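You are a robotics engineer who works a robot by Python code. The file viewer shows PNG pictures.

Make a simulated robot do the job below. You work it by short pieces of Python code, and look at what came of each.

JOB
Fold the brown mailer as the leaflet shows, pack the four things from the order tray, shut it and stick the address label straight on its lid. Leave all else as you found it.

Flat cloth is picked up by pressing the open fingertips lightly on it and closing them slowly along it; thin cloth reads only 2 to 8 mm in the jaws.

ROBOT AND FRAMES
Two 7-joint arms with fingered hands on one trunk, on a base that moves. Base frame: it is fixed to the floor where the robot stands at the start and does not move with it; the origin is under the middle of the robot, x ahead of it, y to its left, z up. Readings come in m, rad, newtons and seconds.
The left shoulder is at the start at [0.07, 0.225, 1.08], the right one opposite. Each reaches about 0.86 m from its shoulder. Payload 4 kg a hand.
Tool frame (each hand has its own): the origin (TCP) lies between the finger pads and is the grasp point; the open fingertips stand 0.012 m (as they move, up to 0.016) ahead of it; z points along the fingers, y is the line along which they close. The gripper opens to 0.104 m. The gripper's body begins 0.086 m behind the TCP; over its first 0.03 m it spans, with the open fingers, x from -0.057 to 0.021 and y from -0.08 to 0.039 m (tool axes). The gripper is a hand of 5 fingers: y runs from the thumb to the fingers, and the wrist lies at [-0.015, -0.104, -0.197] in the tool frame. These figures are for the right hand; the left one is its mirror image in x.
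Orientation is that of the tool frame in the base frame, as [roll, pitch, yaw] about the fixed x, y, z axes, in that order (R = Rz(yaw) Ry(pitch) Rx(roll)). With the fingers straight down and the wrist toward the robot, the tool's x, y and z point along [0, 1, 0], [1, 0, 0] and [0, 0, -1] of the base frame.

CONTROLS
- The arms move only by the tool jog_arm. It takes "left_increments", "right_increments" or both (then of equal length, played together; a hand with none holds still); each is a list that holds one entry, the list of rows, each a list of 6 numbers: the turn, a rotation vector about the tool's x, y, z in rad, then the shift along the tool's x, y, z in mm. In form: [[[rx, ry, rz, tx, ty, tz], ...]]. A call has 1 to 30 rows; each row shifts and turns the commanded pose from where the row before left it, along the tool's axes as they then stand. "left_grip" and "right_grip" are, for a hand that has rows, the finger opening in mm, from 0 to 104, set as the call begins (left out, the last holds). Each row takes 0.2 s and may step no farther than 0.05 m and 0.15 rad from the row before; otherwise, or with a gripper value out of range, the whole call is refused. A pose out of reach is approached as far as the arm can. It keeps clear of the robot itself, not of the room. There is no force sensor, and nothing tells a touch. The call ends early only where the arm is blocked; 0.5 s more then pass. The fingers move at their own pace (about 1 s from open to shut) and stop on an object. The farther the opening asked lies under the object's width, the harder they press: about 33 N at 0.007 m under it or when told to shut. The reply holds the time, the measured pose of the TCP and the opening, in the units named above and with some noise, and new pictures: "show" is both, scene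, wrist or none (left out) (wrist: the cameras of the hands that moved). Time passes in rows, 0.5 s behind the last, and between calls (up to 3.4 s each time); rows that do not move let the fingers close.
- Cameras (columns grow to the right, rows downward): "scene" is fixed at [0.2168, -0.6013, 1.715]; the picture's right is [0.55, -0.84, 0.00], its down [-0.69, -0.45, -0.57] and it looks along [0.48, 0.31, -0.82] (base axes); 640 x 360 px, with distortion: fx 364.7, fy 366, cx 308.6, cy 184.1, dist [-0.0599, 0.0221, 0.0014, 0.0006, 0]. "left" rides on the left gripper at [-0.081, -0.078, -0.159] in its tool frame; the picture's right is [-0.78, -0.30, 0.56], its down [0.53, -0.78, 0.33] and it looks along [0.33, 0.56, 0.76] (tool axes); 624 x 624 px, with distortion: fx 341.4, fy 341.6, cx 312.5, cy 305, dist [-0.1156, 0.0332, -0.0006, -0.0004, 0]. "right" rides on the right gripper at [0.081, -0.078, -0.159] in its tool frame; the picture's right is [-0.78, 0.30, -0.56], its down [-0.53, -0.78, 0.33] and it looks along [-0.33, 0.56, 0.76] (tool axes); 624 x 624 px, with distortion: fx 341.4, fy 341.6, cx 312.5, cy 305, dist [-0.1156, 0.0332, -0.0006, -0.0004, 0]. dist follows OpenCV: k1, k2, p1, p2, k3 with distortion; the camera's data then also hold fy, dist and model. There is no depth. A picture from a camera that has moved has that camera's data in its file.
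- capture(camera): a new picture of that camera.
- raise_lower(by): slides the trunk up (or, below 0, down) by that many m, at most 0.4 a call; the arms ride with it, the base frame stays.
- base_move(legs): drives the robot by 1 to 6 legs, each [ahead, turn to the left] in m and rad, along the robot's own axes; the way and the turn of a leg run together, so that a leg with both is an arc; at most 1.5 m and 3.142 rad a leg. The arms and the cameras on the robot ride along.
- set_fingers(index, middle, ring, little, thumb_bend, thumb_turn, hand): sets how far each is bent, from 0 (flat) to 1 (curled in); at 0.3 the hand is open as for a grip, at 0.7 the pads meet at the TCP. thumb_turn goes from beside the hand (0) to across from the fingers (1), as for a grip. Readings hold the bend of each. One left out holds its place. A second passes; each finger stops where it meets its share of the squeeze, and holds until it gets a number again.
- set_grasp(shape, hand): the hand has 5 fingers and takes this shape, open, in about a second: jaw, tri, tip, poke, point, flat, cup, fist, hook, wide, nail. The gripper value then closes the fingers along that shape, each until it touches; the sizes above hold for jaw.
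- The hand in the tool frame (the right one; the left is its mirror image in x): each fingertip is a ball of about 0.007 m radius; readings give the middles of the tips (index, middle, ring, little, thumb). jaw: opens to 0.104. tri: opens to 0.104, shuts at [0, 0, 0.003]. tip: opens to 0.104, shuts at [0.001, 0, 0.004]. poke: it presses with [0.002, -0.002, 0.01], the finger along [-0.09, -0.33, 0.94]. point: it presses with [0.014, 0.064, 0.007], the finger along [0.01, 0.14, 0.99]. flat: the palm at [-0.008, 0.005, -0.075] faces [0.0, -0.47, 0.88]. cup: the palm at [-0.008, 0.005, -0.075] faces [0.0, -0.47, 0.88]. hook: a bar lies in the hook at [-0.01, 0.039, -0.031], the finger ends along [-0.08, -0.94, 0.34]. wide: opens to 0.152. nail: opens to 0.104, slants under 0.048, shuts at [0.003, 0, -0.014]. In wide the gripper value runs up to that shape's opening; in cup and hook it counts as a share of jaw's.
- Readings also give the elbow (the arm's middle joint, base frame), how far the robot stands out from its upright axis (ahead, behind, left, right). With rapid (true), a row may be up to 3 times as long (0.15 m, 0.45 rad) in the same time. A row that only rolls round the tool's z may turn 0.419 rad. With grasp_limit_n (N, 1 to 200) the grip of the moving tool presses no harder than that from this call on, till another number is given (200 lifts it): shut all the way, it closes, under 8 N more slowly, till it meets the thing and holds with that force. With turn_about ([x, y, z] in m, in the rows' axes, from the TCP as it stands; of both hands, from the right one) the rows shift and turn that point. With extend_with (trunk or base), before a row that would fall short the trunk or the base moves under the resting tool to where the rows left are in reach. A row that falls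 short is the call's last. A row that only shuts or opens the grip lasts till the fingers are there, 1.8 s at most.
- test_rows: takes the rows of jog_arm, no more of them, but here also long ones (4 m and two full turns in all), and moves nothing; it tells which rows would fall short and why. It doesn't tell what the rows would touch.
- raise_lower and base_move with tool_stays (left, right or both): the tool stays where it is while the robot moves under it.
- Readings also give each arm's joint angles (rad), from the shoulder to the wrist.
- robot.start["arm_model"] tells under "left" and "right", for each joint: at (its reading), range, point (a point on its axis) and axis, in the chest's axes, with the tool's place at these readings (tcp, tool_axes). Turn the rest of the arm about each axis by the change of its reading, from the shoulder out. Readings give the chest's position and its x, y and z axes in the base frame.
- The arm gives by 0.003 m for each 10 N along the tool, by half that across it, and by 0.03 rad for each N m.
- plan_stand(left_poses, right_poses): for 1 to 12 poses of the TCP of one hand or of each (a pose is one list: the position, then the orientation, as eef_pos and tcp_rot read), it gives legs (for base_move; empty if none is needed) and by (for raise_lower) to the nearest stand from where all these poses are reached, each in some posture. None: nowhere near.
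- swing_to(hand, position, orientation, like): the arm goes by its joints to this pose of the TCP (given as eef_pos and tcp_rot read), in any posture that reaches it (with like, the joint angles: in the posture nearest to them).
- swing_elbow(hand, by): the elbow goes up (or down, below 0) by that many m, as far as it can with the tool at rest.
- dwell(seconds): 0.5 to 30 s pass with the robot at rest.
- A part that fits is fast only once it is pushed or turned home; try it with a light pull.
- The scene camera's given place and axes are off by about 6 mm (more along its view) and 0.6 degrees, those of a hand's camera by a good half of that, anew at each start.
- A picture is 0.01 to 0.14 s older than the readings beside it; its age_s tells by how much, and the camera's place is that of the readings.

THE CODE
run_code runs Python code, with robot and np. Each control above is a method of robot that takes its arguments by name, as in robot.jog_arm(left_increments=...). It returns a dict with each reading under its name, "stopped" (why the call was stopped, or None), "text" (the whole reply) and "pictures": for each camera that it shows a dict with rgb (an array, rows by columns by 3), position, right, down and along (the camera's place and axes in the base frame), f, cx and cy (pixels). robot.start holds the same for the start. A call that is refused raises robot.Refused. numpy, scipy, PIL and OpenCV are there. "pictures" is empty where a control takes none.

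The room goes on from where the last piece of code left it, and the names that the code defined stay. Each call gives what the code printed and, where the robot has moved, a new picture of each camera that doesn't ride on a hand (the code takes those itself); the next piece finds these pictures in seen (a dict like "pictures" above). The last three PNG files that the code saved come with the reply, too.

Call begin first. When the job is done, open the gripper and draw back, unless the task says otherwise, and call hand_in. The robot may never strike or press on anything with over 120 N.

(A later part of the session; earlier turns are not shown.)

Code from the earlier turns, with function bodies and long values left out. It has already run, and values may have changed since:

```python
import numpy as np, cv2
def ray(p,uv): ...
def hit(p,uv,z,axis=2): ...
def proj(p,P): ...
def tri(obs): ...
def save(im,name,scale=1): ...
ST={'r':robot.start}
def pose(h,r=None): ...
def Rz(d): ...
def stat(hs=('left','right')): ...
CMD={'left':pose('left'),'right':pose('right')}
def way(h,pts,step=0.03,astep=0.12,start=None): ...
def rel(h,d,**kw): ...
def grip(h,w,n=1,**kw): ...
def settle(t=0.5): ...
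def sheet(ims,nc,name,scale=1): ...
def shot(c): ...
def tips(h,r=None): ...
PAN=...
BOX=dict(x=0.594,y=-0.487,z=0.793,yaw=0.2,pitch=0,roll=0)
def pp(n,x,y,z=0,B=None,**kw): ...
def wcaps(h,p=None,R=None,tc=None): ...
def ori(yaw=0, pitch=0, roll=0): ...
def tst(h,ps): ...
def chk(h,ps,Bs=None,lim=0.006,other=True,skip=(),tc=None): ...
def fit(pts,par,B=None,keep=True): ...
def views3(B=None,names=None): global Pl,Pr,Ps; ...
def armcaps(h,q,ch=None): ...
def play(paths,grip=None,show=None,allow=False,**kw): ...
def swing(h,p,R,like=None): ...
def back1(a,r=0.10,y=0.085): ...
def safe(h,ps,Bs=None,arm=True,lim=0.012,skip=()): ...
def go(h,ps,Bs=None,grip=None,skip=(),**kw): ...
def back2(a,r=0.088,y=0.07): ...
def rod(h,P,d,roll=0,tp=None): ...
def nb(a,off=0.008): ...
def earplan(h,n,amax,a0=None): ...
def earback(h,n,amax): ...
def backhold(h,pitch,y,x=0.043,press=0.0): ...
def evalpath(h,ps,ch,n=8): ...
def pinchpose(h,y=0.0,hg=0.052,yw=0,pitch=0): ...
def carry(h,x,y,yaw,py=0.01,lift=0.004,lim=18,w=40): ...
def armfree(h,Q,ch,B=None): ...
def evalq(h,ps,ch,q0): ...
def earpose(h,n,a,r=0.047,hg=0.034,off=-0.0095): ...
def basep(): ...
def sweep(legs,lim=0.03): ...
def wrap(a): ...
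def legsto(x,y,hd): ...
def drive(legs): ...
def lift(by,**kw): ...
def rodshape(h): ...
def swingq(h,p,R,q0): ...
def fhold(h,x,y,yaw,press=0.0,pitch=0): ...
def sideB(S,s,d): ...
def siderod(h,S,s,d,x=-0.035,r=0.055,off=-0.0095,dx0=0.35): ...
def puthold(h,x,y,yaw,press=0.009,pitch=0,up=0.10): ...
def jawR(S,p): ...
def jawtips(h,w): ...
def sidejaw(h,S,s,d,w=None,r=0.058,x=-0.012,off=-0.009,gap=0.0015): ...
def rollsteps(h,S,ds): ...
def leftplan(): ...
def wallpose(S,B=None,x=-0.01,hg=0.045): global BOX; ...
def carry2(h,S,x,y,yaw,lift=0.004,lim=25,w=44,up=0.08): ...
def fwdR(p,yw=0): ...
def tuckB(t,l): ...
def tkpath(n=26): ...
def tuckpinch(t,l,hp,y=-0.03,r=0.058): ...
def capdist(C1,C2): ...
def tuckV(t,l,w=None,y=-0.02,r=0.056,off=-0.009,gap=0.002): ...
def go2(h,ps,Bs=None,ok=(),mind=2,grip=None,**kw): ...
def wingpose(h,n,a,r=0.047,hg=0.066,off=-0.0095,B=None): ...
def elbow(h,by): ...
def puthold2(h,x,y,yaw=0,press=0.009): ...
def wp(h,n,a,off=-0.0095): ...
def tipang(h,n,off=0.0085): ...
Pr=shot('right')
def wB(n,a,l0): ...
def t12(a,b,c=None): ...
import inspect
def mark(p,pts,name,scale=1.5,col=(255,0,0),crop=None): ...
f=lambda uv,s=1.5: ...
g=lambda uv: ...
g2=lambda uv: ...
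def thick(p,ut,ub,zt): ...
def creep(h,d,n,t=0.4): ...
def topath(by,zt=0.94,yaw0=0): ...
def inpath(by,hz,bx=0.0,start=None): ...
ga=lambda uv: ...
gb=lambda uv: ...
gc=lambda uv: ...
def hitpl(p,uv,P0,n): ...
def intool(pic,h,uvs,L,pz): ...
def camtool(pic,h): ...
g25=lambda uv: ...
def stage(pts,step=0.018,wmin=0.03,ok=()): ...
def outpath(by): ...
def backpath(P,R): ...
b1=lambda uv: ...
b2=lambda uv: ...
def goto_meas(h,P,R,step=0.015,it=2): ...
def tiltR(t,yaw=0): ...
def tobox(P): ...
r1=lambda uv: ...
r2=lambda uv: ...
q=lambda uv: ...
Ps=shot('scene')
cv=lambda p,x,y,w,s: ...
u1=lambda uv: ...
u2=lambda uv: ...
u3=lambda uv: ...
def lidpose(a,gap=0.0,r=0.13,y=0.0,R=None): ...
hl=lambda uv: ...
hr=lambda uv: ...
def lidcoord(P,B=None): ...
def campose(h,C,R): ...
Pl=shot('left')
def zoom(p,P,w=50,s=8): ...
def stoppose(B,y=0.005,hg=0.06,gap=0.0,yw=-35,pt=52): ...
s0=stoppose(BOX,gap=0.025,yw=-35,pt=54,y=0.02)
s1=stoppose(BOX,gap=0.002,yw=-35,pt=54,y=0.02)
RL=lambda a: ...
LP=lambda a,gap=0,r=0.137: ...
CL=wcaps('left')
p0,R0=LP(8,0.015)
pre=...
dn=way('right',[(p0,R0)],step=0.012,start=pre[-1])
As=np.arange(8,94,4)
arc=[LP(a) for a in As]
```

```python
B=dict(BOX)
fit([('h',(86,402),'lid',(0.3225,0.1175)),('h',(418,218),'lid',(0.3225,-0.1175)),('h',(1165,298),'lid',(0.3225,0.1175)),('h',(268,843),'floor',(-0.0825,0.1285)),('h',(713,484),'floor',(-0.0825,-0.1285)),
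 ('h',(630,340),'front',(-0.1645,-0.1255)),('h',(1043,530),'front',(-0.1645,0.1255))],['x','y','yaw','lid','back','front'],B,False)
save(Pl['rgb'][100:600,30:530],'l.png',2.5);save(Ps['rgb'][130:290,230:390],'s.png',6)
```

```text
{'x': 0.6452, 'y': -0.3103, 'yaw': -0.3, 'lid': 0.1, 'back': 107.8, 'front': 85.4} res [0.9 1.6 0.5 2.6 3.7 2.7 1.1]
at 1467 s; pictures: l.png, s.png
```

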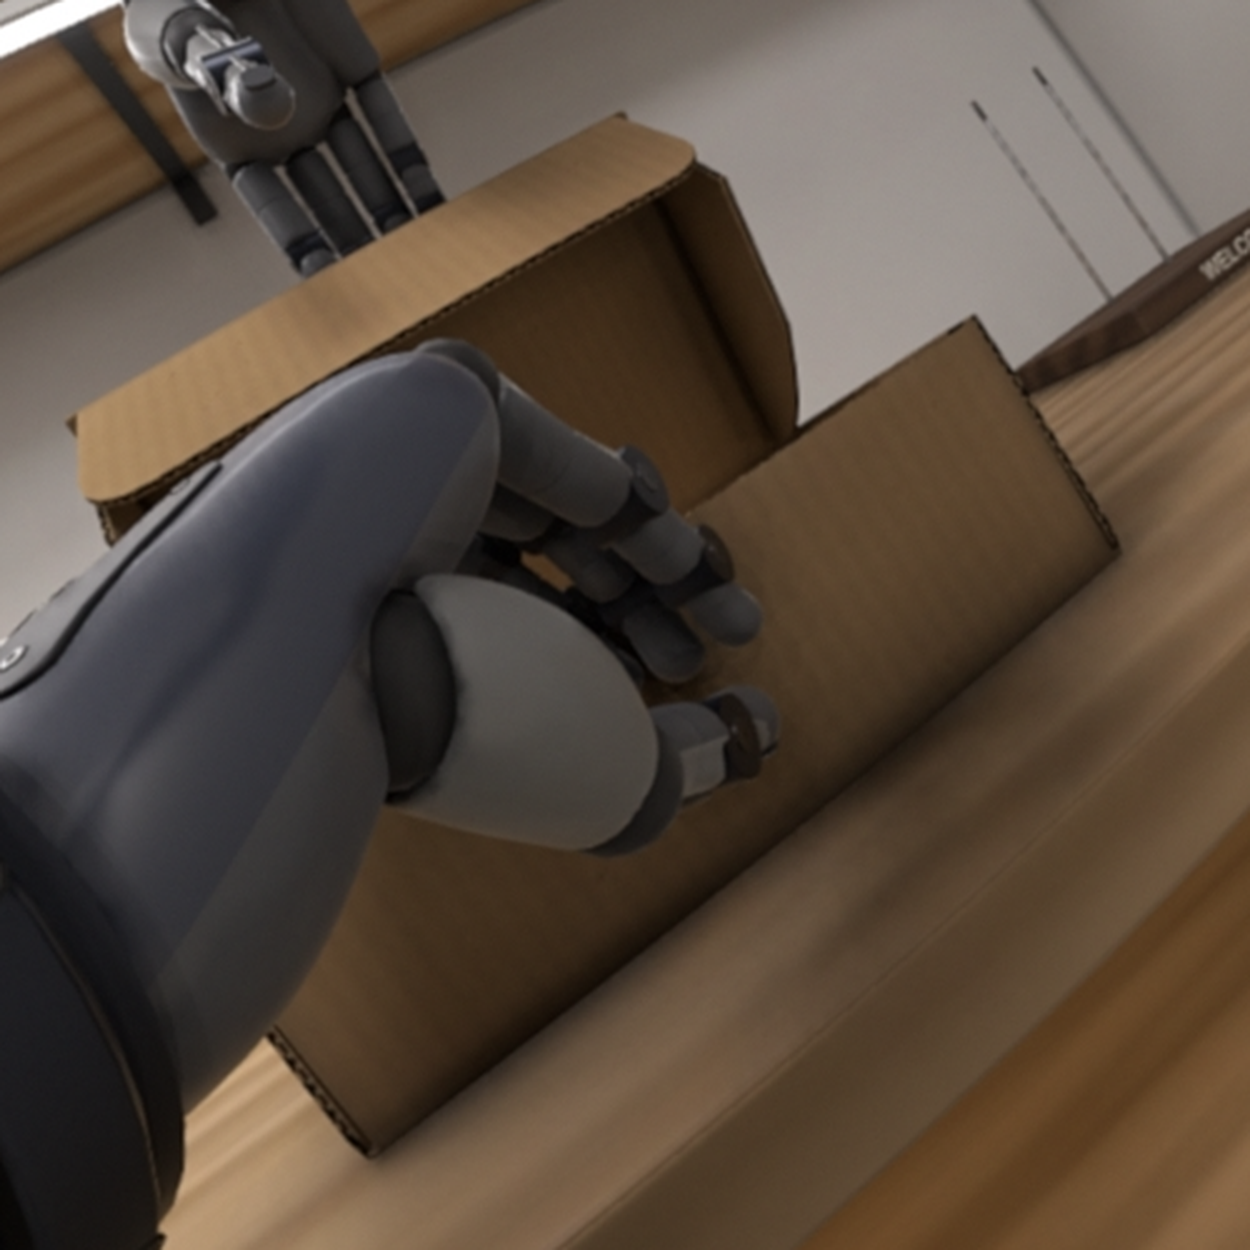

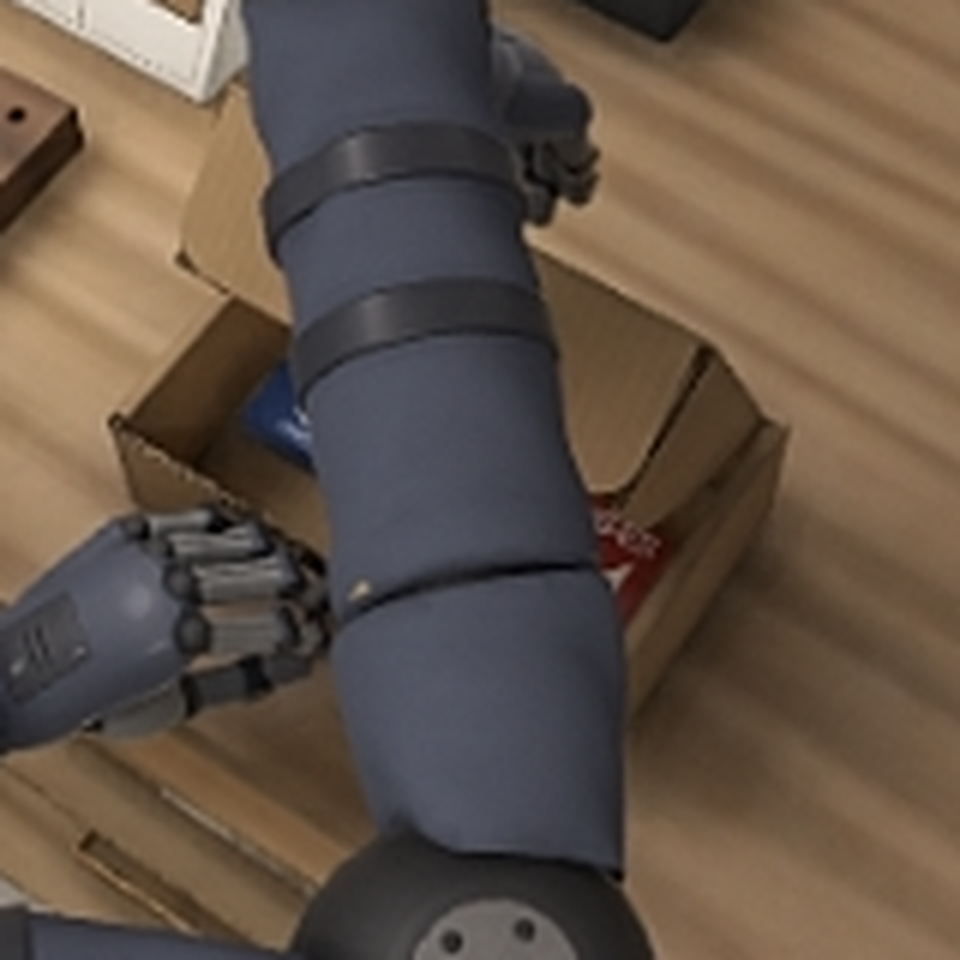

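```python
B=dict(BOX,back=89,lid=28)
print(np.round(tri([(Ps,(np.array((787,428))+.5)/6-.5+[230,130]),(Ps,(np.array((787,428))+.5)/6-.5+[230,130]+0.001)])[0],3) if 0 else '')
cornBR=(np.array((787,428))+.5)/6-.5+[230,130]
for pt in (0,-2,-4,2,4):
    Bq=dict(BOX,pitch=pt);print(pt,np.round(np.ravel(proj(Ps,pp('sR',0.0815,-0.2105,0,Bq))),1),np.round(pp('sR',0.0815,-0.2105,0,Bq),3))
print(cornBR)
fit([('h',(86,402),'lid',(0.3225,0.1175)),('h',(418,218),'lid',(0.3225,-0.1175)),('h',(1165,298),'lid',(0.3225,0.1175)),('h',(268,843),'floor',(-0.0825,0.1285)),('h',(713,484),'floor',(-0.0825,-0.1285)),
 ('h',(630,340),'front',(-0.1645,-0.1255)),('h',(1043,530),'front',(-0.1645,0.1255))],['x','y','z','yaw','lid','pitch','front'],B,False)
```

```text
0 [361.4 199.4] [ 0.726 -0.439  0.876]
-2 [361.  199.6] [ 0.724 -0.439  0.879]
-4 [360.5 199.9] [ 0.721 -0.439  0.881]
2 [361.7 199.2] [ 0.729 -0.439  0.873]
4 [362.1 199.1] [ 0.732 -0.439  0.87 ]
[360.75   200.9167]
{'x': 0.6466, 'y': -0.3101, 'z': 0.7951, 'yaw': -0.6, 'lid': 25.6, 'pitch': -2.9, 'front': 86.8} res [1.1 1.5 0.2 0.8 1.3 3.4 1.3]
at 1467 s; pictures: none, as the robot has not moved
```

```python
play({'right':[LP(a,r=0.137-0.0003*(a-30)) for a in np.arange(32,51,2)]});settle(0.6);BOX['lid']=50
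print(np.round(ST['r']['right_fingertips'],4)[:3].tolist(),np.round(ST['r']['left_fingertips'],4)[:3].tolist(),np.round(pose('right')[0]-CMD['right'][0],4))
views3(BOX,None)
```

```text
[[0.0065, 0.0472, 0.0055], [-0.0106, 0.0569, 0.004], [-0.0281, 0.0579, 0.0006]] [[-0.0061, 0.0106, 0.0039], [0.0108, 0.0123, 0.0045], [0.0272, 0.0107, 0.0009]] [0.0014 0.     0.0012]
at 1470 s; pictures: scene, hands.png, scn.png
```

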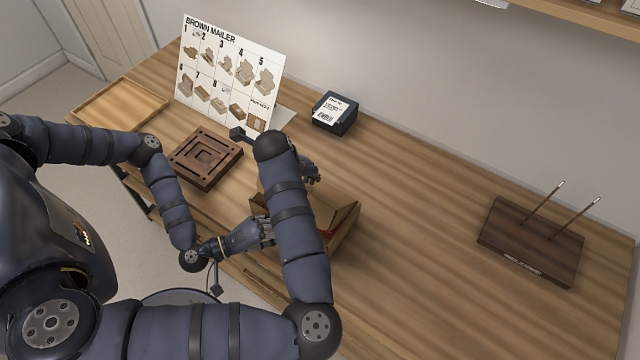

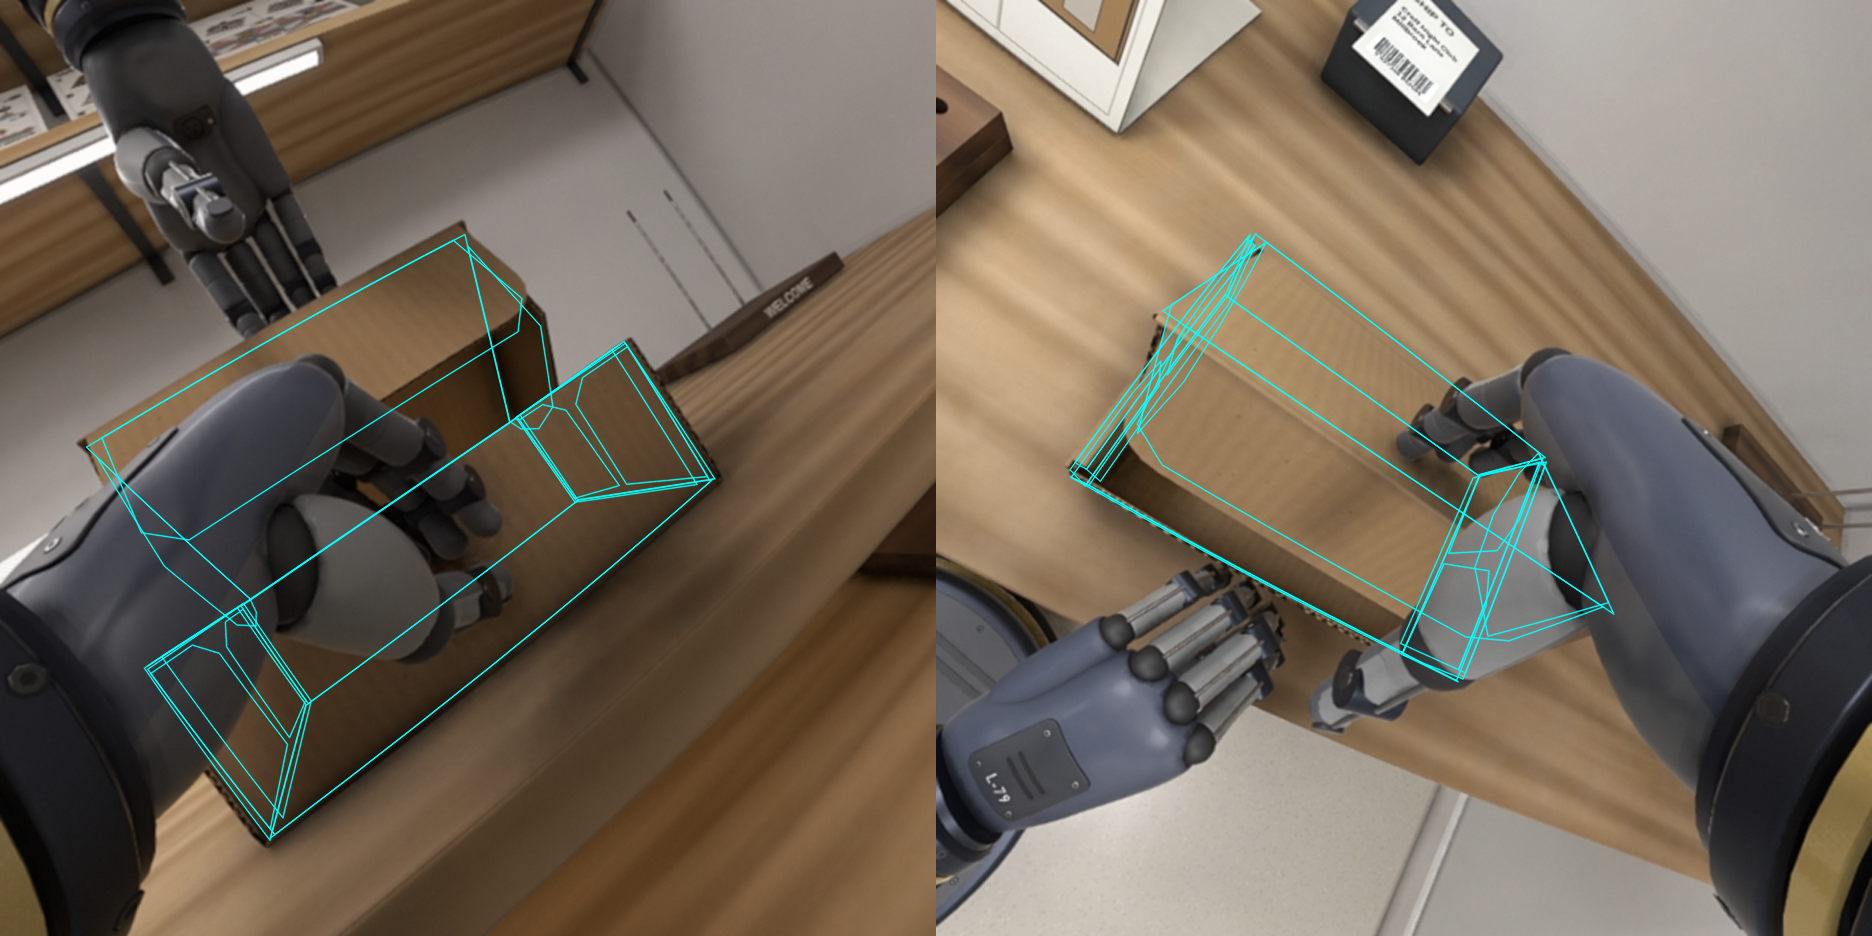

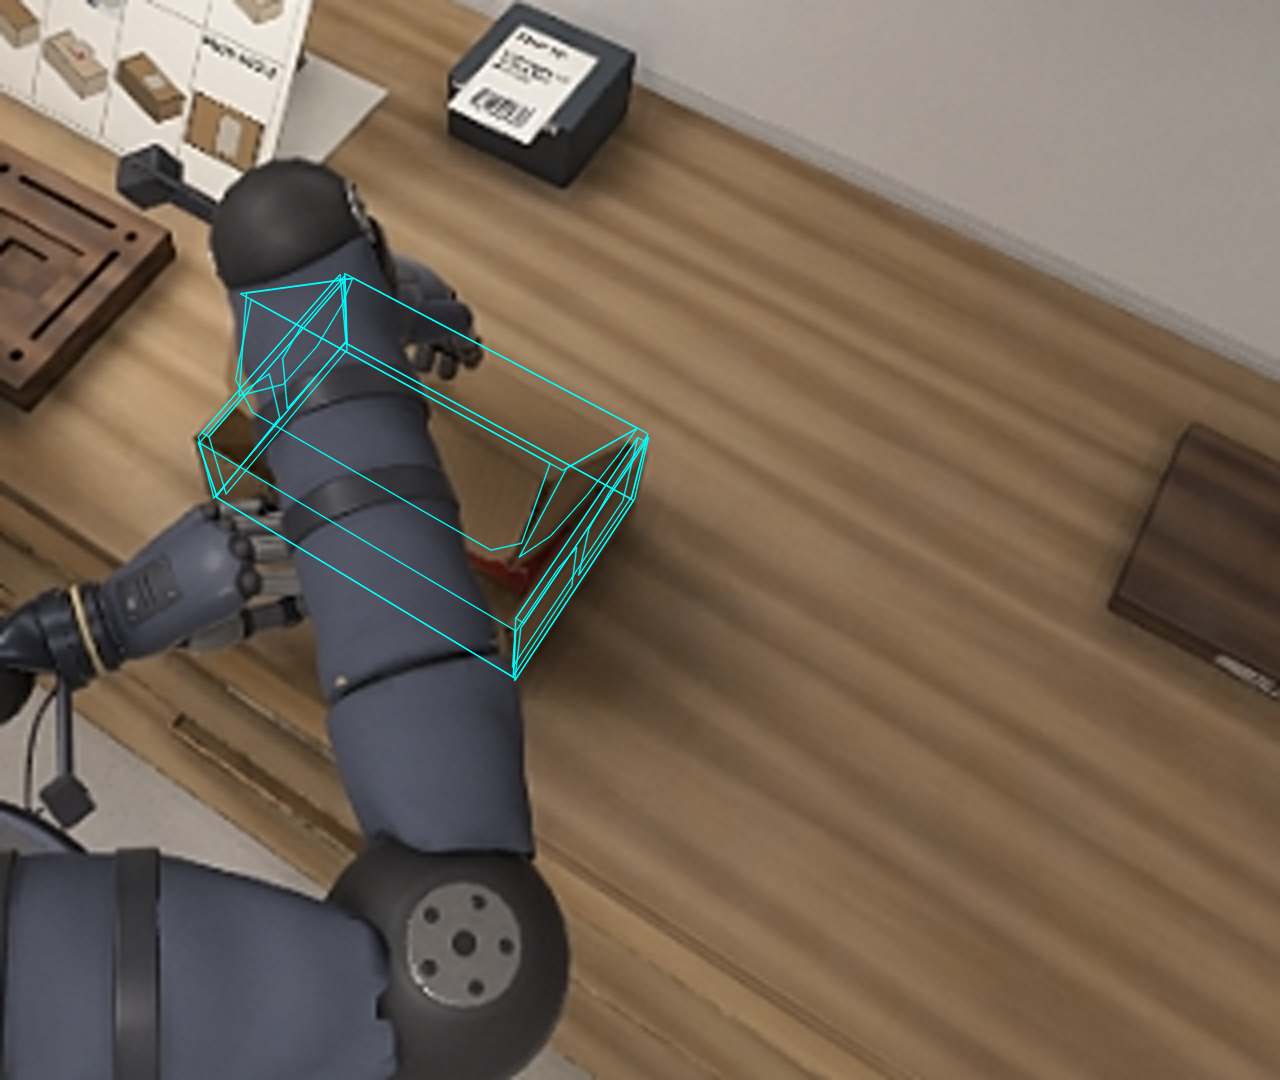

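```python
print({k:np.round(np.array(v['poly'] if isinstance(v,dict) and 'poly' in v else 0),4).tolist() for k,v in PAN.items() if k in('tuck','lid')} if isinstance(PAN,dict) else PAN)
print(PAN['tuck'],PAN['lid'])
save(Pl['rgb'][120:320,200:450],'l.png',5);save(Pr['rgb'][140:460,60:380],'s.png',4)
```

```text
{'lid': 0, 'tuck': 0}
('lid', (0.3225, 0), (0, -1), [(0.3225, -0.109), (0.385, -0.109), (0.402, -0.092), (0.402, 0.092), (0.385, 0.109), (0.3225, 0.109)]) ('back', (0.1645, 0), (0, -1), [(0.1645, -0.1175), (0.3225, -0.1175), (0.3225, 0.1175), (0.1645, 0.1175)])
at 1470 s; pictures: l.png, s.png
```

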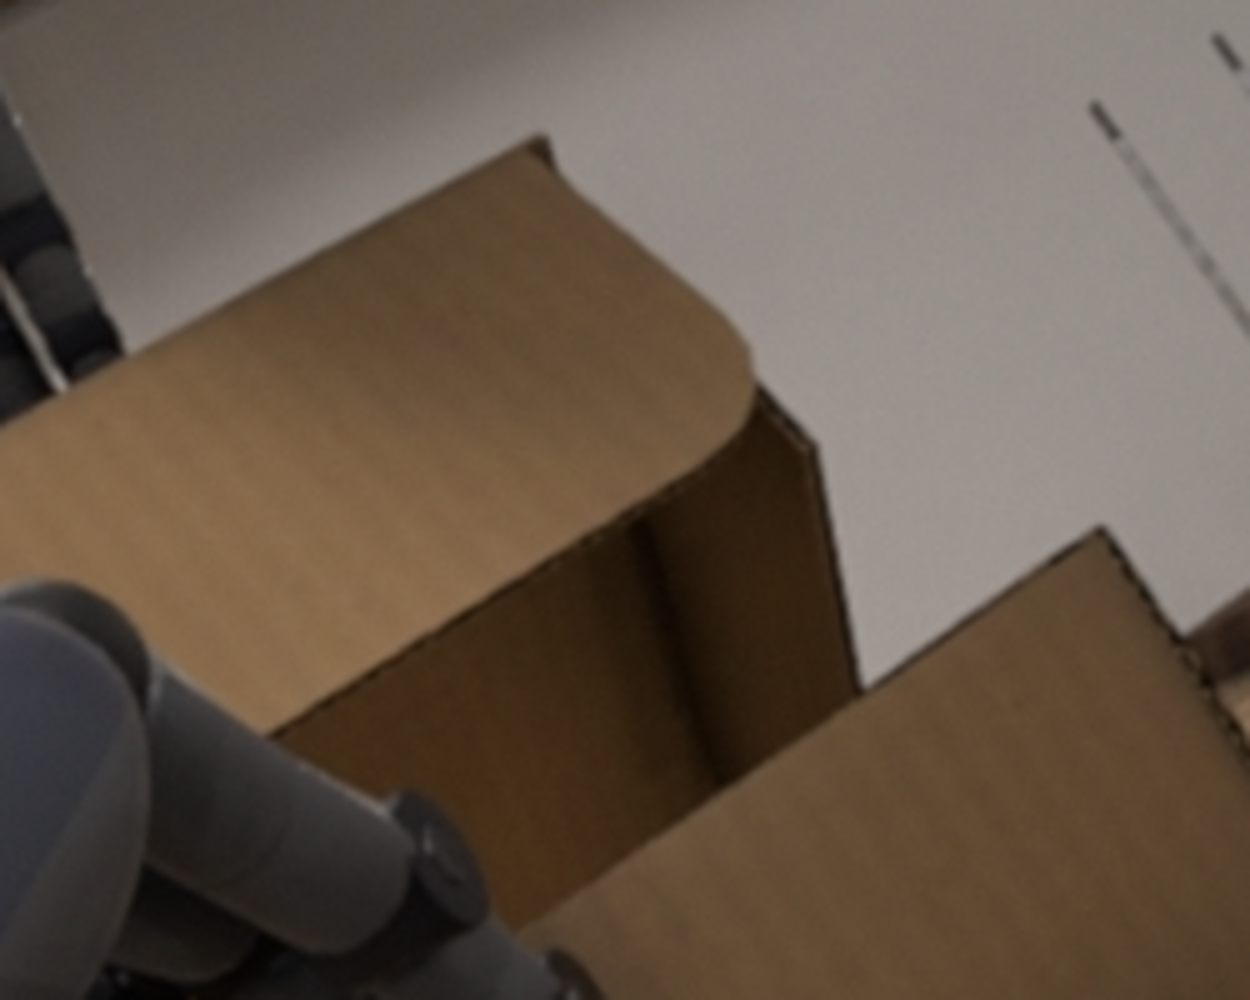

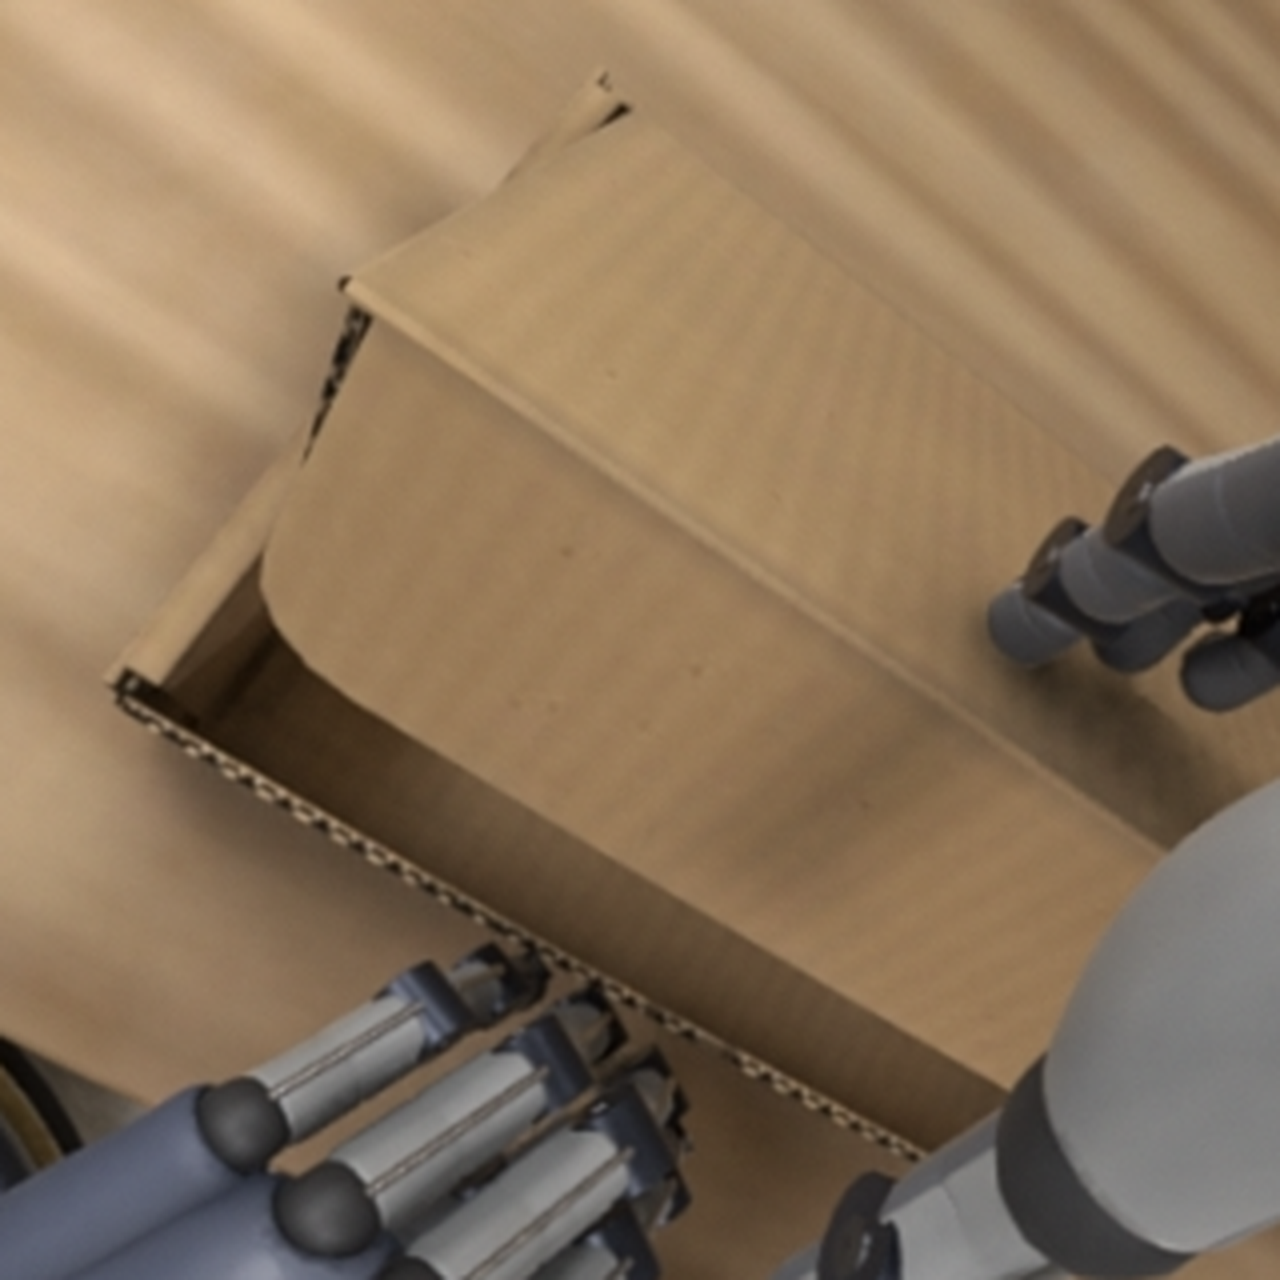

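```python
def raydir(p,uv):
    o=np.array(p['position']);d=np.ravel(ray(p,uv))[-3:] if 0 else None
    a=hit(p,uv,o[2]-0.1)-o
    return o,a/np.linalg.norm(a)
def yline(obs,B=None):
    B=B or BOX;A=[];b=[]
    for p,uv in obs:
        o,d=raydir(p,uv);o=tobox(o);d=Rz(-B['yaw'])@d
        n=np.array([d[2],-d[0]]);n/=np.linalg.norm(n);A.append(n);b.append(n@o[[0,2]])
    s=np.linalg.lstsq(np.array(A),np.array(b),rcond=None)[0]
    return s,np.round((np.array(A)@s-b)*1000,1)
fl=lambda uv:(np.array(uv)+.5)/5-.5+[200,120]
fr=lambda uv:(np.array(uv)+.5)/4-.5+[60,140]
L={}
for n,l,r in [('tuck',[(275,735),(690,465)],[(350,700),(1000,1092)]),('crease',[(0,425),(530,143)],[(380,315),(1160,860)]),('front',[(520,930),(1100,527)],[(130,705),(925,1158)])]:
    s,e=yline([(Pl,fl(u)) for u in l]+[(Pr,fr(u)) for u in r]);L[n]=s;print(n,np.round(s,4),e)
for hx in (0.0815,0.0855):
    Hh=np.array([hx,0.083]);print(hx,{k:round(float(np.linalg.norm(v-Hh)),4) for k,v in L.items()},np.degrees(np.arctan2(*(Hh-L['crease'])*[1,-1])))
print(np.round(tobox(hit(Pr,fr((640,115)),0.793+0.084)),4),np.round(tobox(hit(Pr,fr((1130,480)),0.793+0.084)),4),np.linalg.norm(L['tuck']-L['crease']))
```

```text
tuck [-0.0701  0.1246] [ 1.  -1.   2.1 -2.1]
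crease [-0.0371  0.1953] [ 0.2 -0.2  1.6 -1.6]
front [-0.0861  0.0827] [ 0.5 -0.4  2.3 -2.3]
0.0815 {'tuck': 0.1572, 'crease': 0.1633, 'front': 0.1676} 46.56876538016657
0.0855 {'tuck': 0.1611, 'crease': 0.1662, 'front': 0.1716} 47.51664772485337
[0.0788 0.1137 0.084 ] [ 0.0804 -0.0313  0.084 ] 0.07806160884200532
at 1470 s; pictures: none, as the robot has not moved
```

```python
play({'right':[LP(a,r=0.131) for a in np.arange(52,69,2)]});settle(0.6);BOX['lid']=68
print(np.round(ST['r']['right_fingertips'],4)[:3].tolist(),np.round(pose('right')[0]-CMD['right'][0],4))
Pl=shot('left');Pr=shot('right');sheet([Pl,Pr],2,'l.png',1.5)
```

```text
[[0.0055, 0.047, 0.0048], [-0.0106, 0.0569, 0.004], [-0.0281, 0.0579, 0.0006]] [0.0012 0.0003 0.0007]
at 1473 s; pictures: scene, l.png
```

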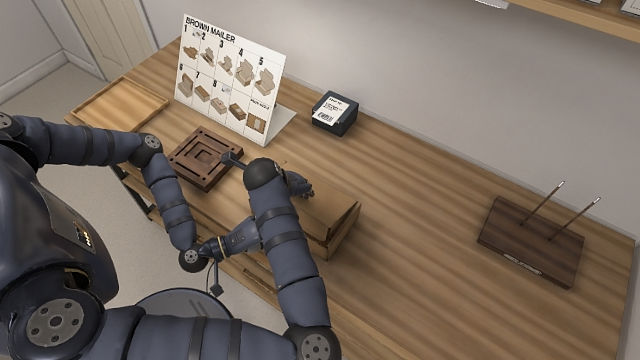

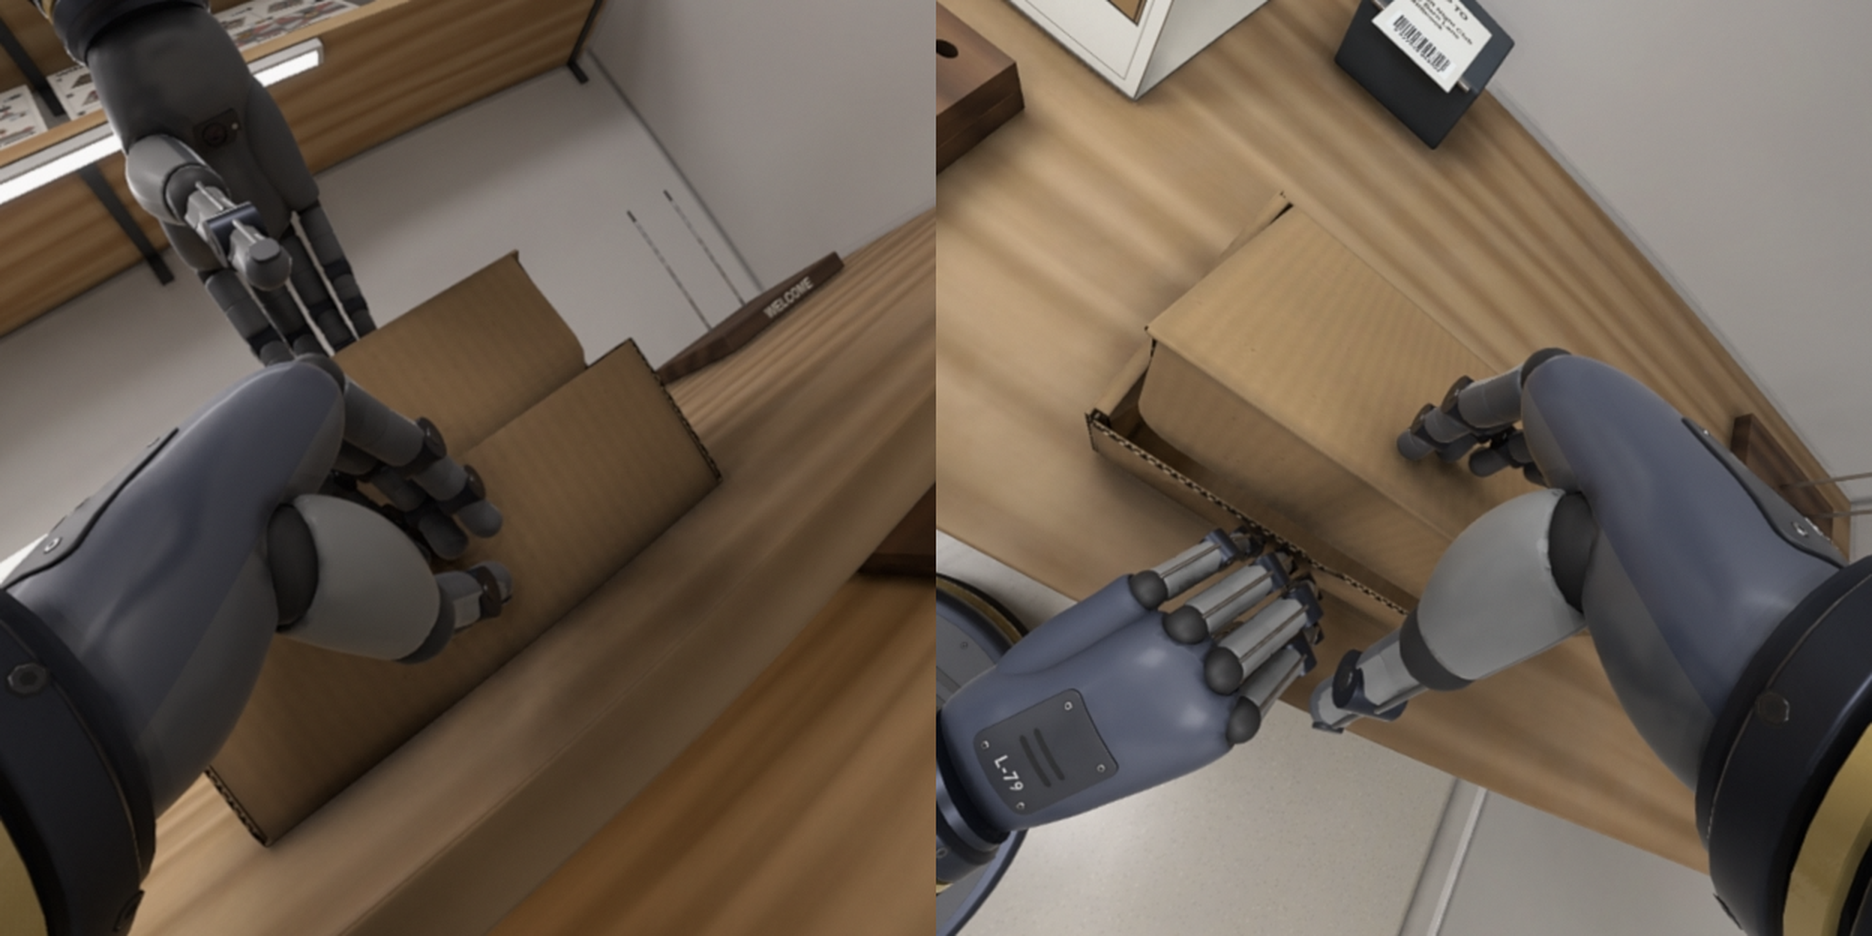

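```python
p,R=CMD['left']
ps=way('left',[(p+[-0.015,0.02,0],R),(p+[-0.02,0.10,0.02],R),(np.array([0.55,-0.10,0.92]),ori(-45,30))],step=0.02,astep=0.1)
go2('left',ps,ok=('front',));settle(0.5)
play({'right':[LP(a,r=0.131) for a in np.arange(70,87,2)]});settle(0.6);BOX['lid']=86
print(np.round(ST['r']['right_fingertips'],4)[:3].tolist(),np.round(pose('right')[0]-CMD['right'][0],4))
views3(BOX,None)
```

```text
left near: {'front': ('f32', 8, 0)}
left every row is in reach
[[0.0055, 0.0494, 0.0051], [-0.0106, 0.0569, 0.004], [-0.0281, 0.0579, 0.0006]] [ 0.0018  0.0003 -0.0003]
at 1479 s; pictures: scene, hands.png, scn.png
```

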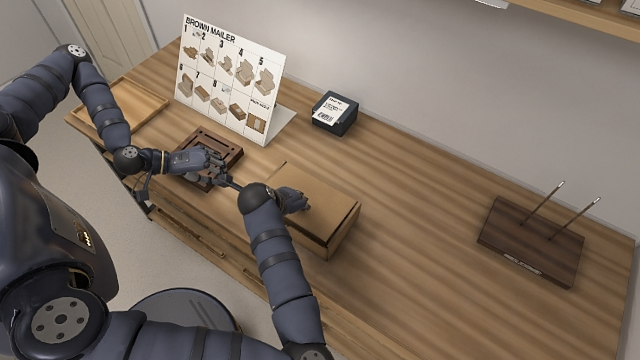

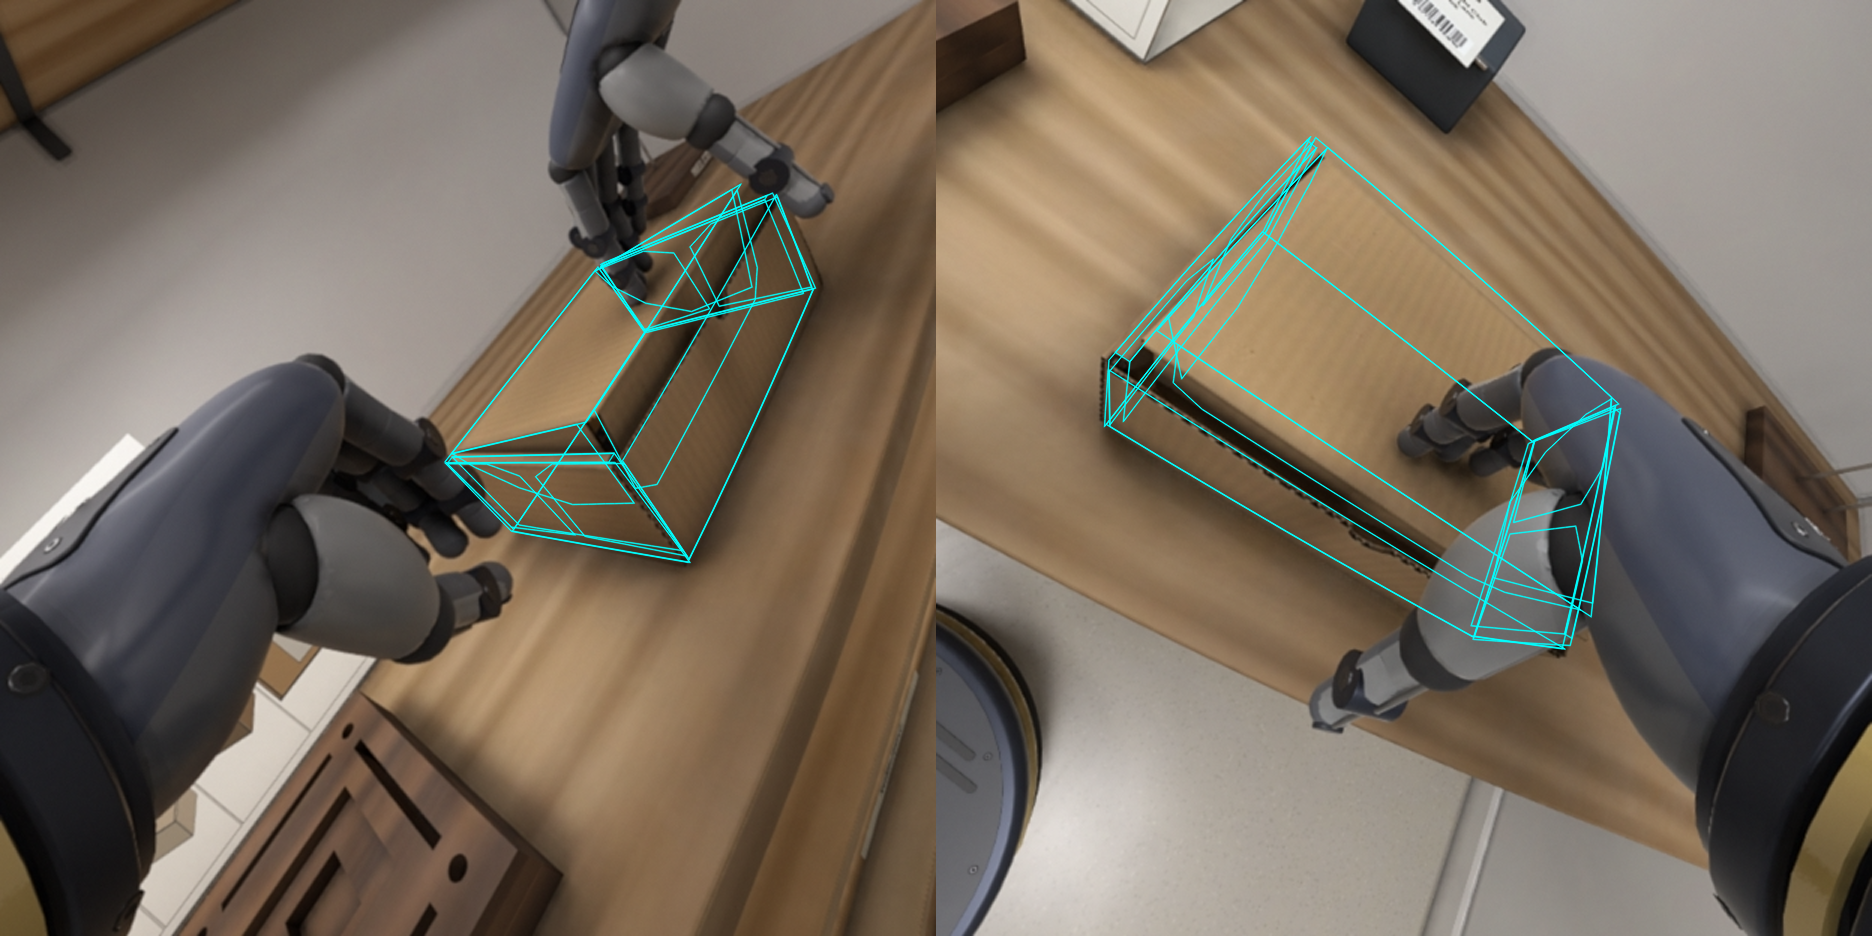

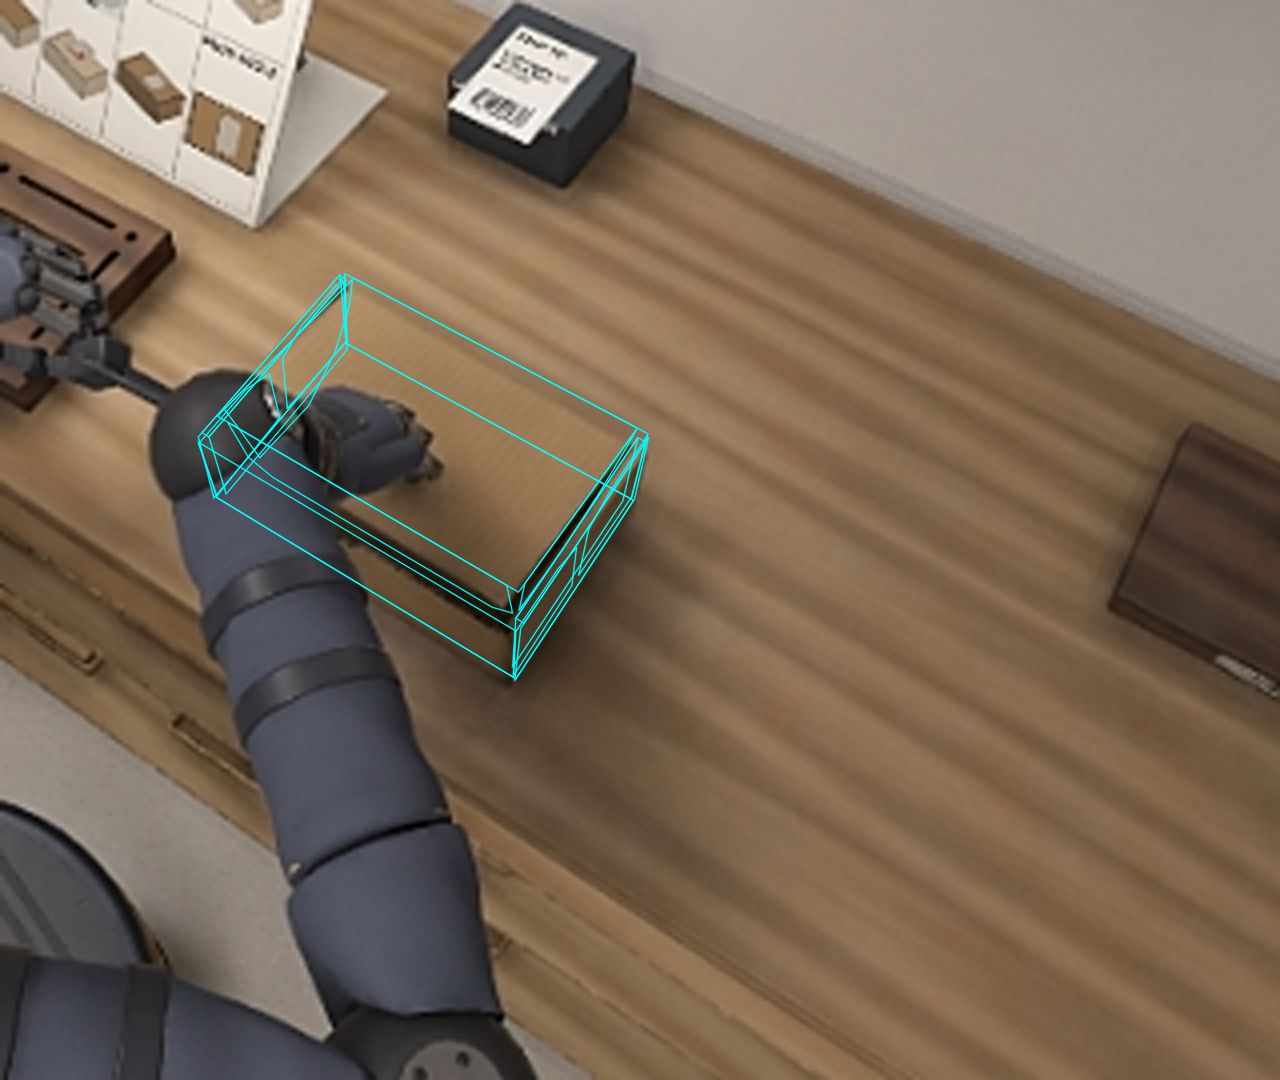

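```python
for a in (88,90,91.5,93,94,95,96):
    play({'right':[LP(a,r=0.131)]});settle(0.5)
    print(a,np.round((pose('right')[0]-CMD['right'][0])*1000,1),np.round(tips('right')[:3,2],4))
BOX['lid']=95
Pl=shot('left');Pr=shot('right');save(Pl['rgb'][60:420,260:600],'l.png',3);save(Pr['rgb'][60:480,60:480],'s.png',2.5)
```

```text
88 [ 1.6  0.9 -1.3] [0.8954 0.895  0.8983]
90 [ 1.1  0.2 -0. ] [0.8923 0.8916 0.8952]
91.5 [ 0.5 -1.3 -0.3] [0.8884 0.8887 0.8912]
93 [ 0.  -0.2  0.4] [0.8857 0.8868 0.8886]
94 [0.2 0.2 2.3] [0.8859 0.8849 0.8888]
95 [1.6 0.9 1.9] [0.8834 0.884  0.8863]
right at [ 0.5449 -0.3021  0.8912] err mm [1.9 0.9 4.2] deg [-0.1 -1.2 -0. ] w 0.0979
96 [1.9 0.9 4.2] [0.8838 0.8836 0.8869]
at 1488 s; pictures: scene, l.png, s.png
```

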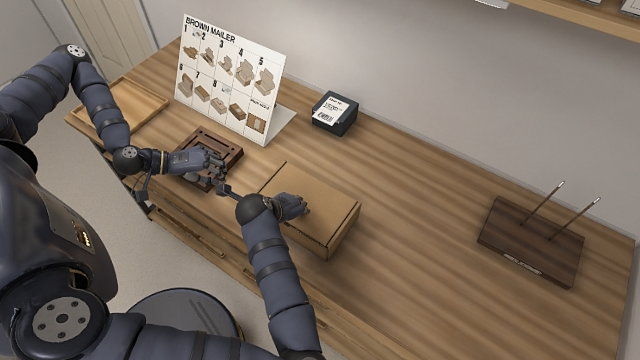

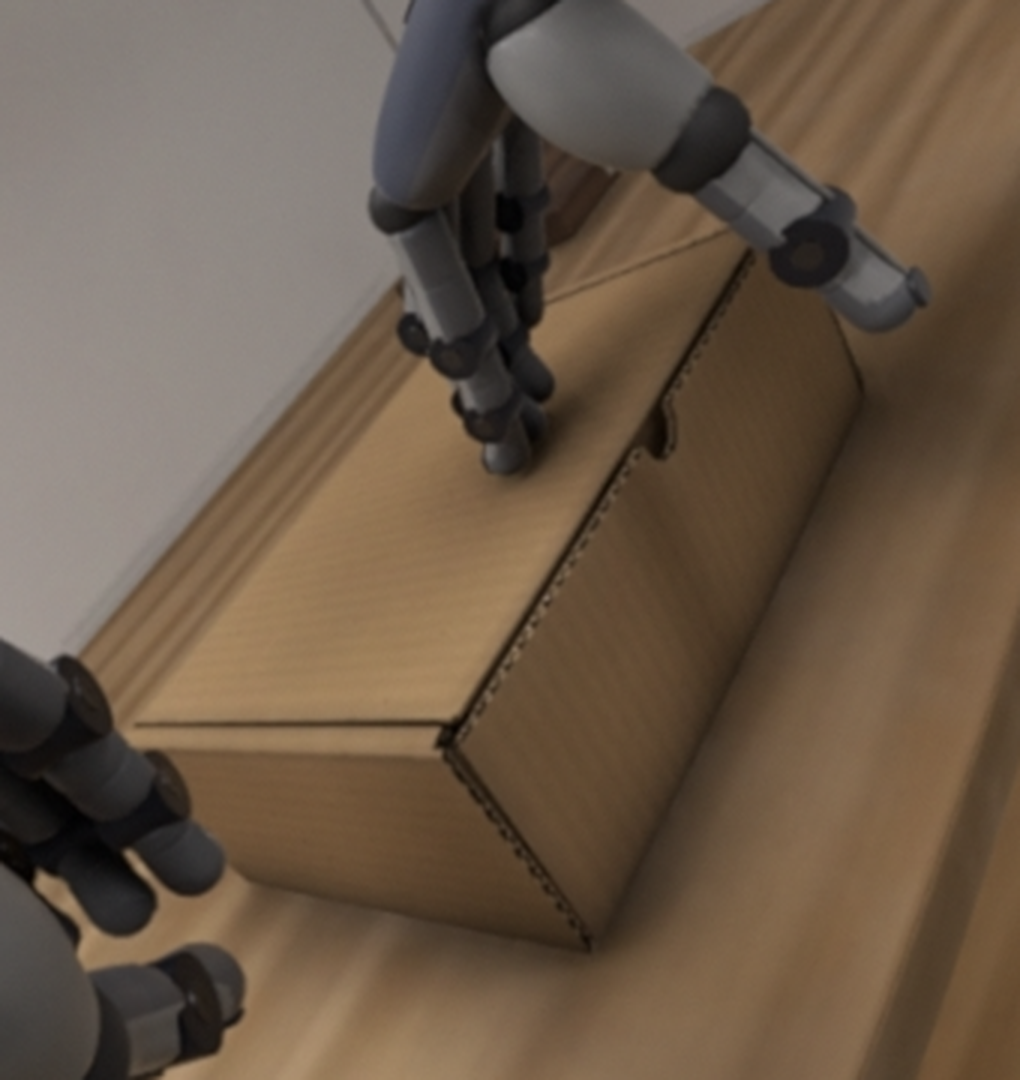

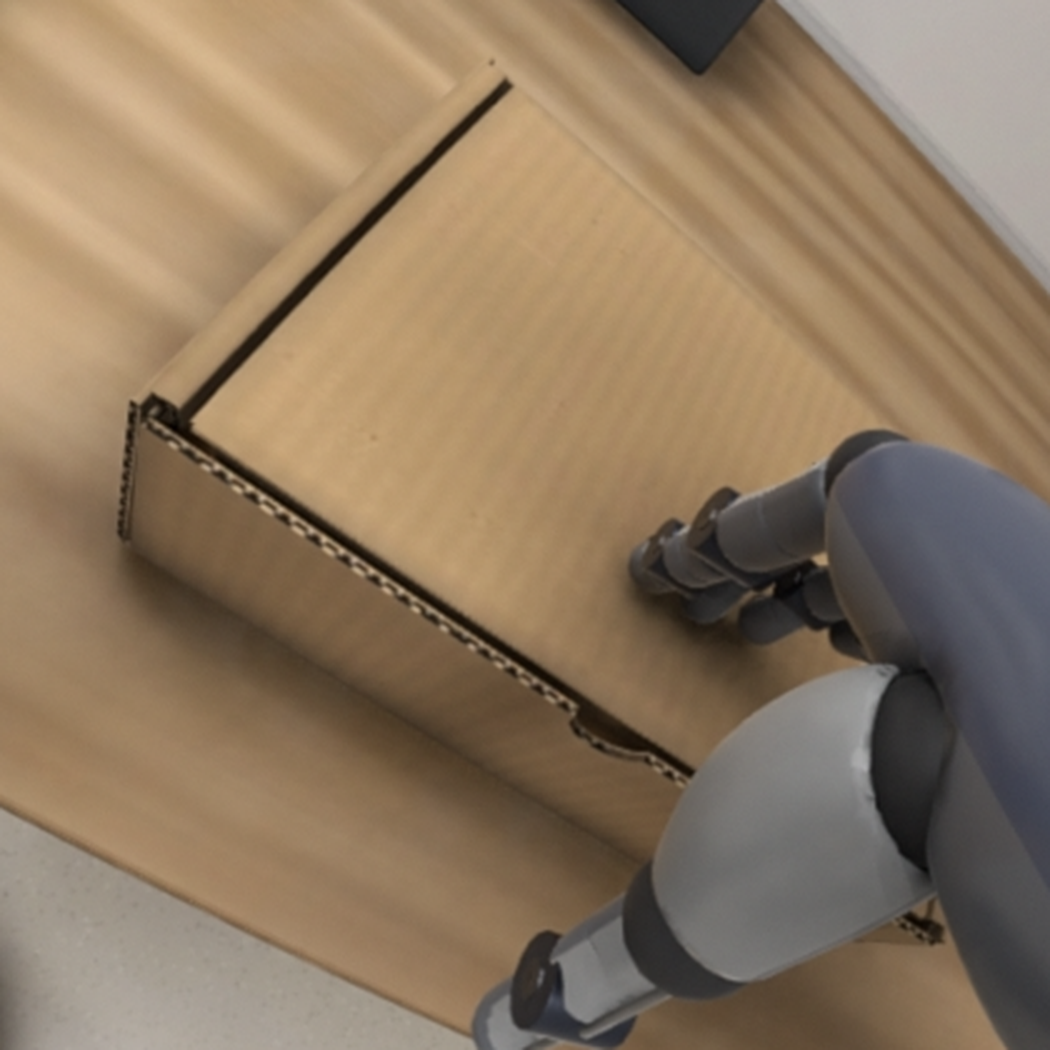

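```python
settle(1.0)
rel('right',[0,0,0.016],step=0.002);settle(1.0)
Pl=shot('left');a=Pl['rgb'][60:420,260:600]
print(np.round(tips('right')[:3,2],4))
rel('right',[0.004,0,0.02],step=0.003);settle(1.0)
Pl=shot('left');sheet([a,Pl['rgb'][60:420,260:600]],2,'l.png',2.5)
```

```text
[0.8928 0.893  0.8957]
at 1495 s; pictures: scene, l.png
```

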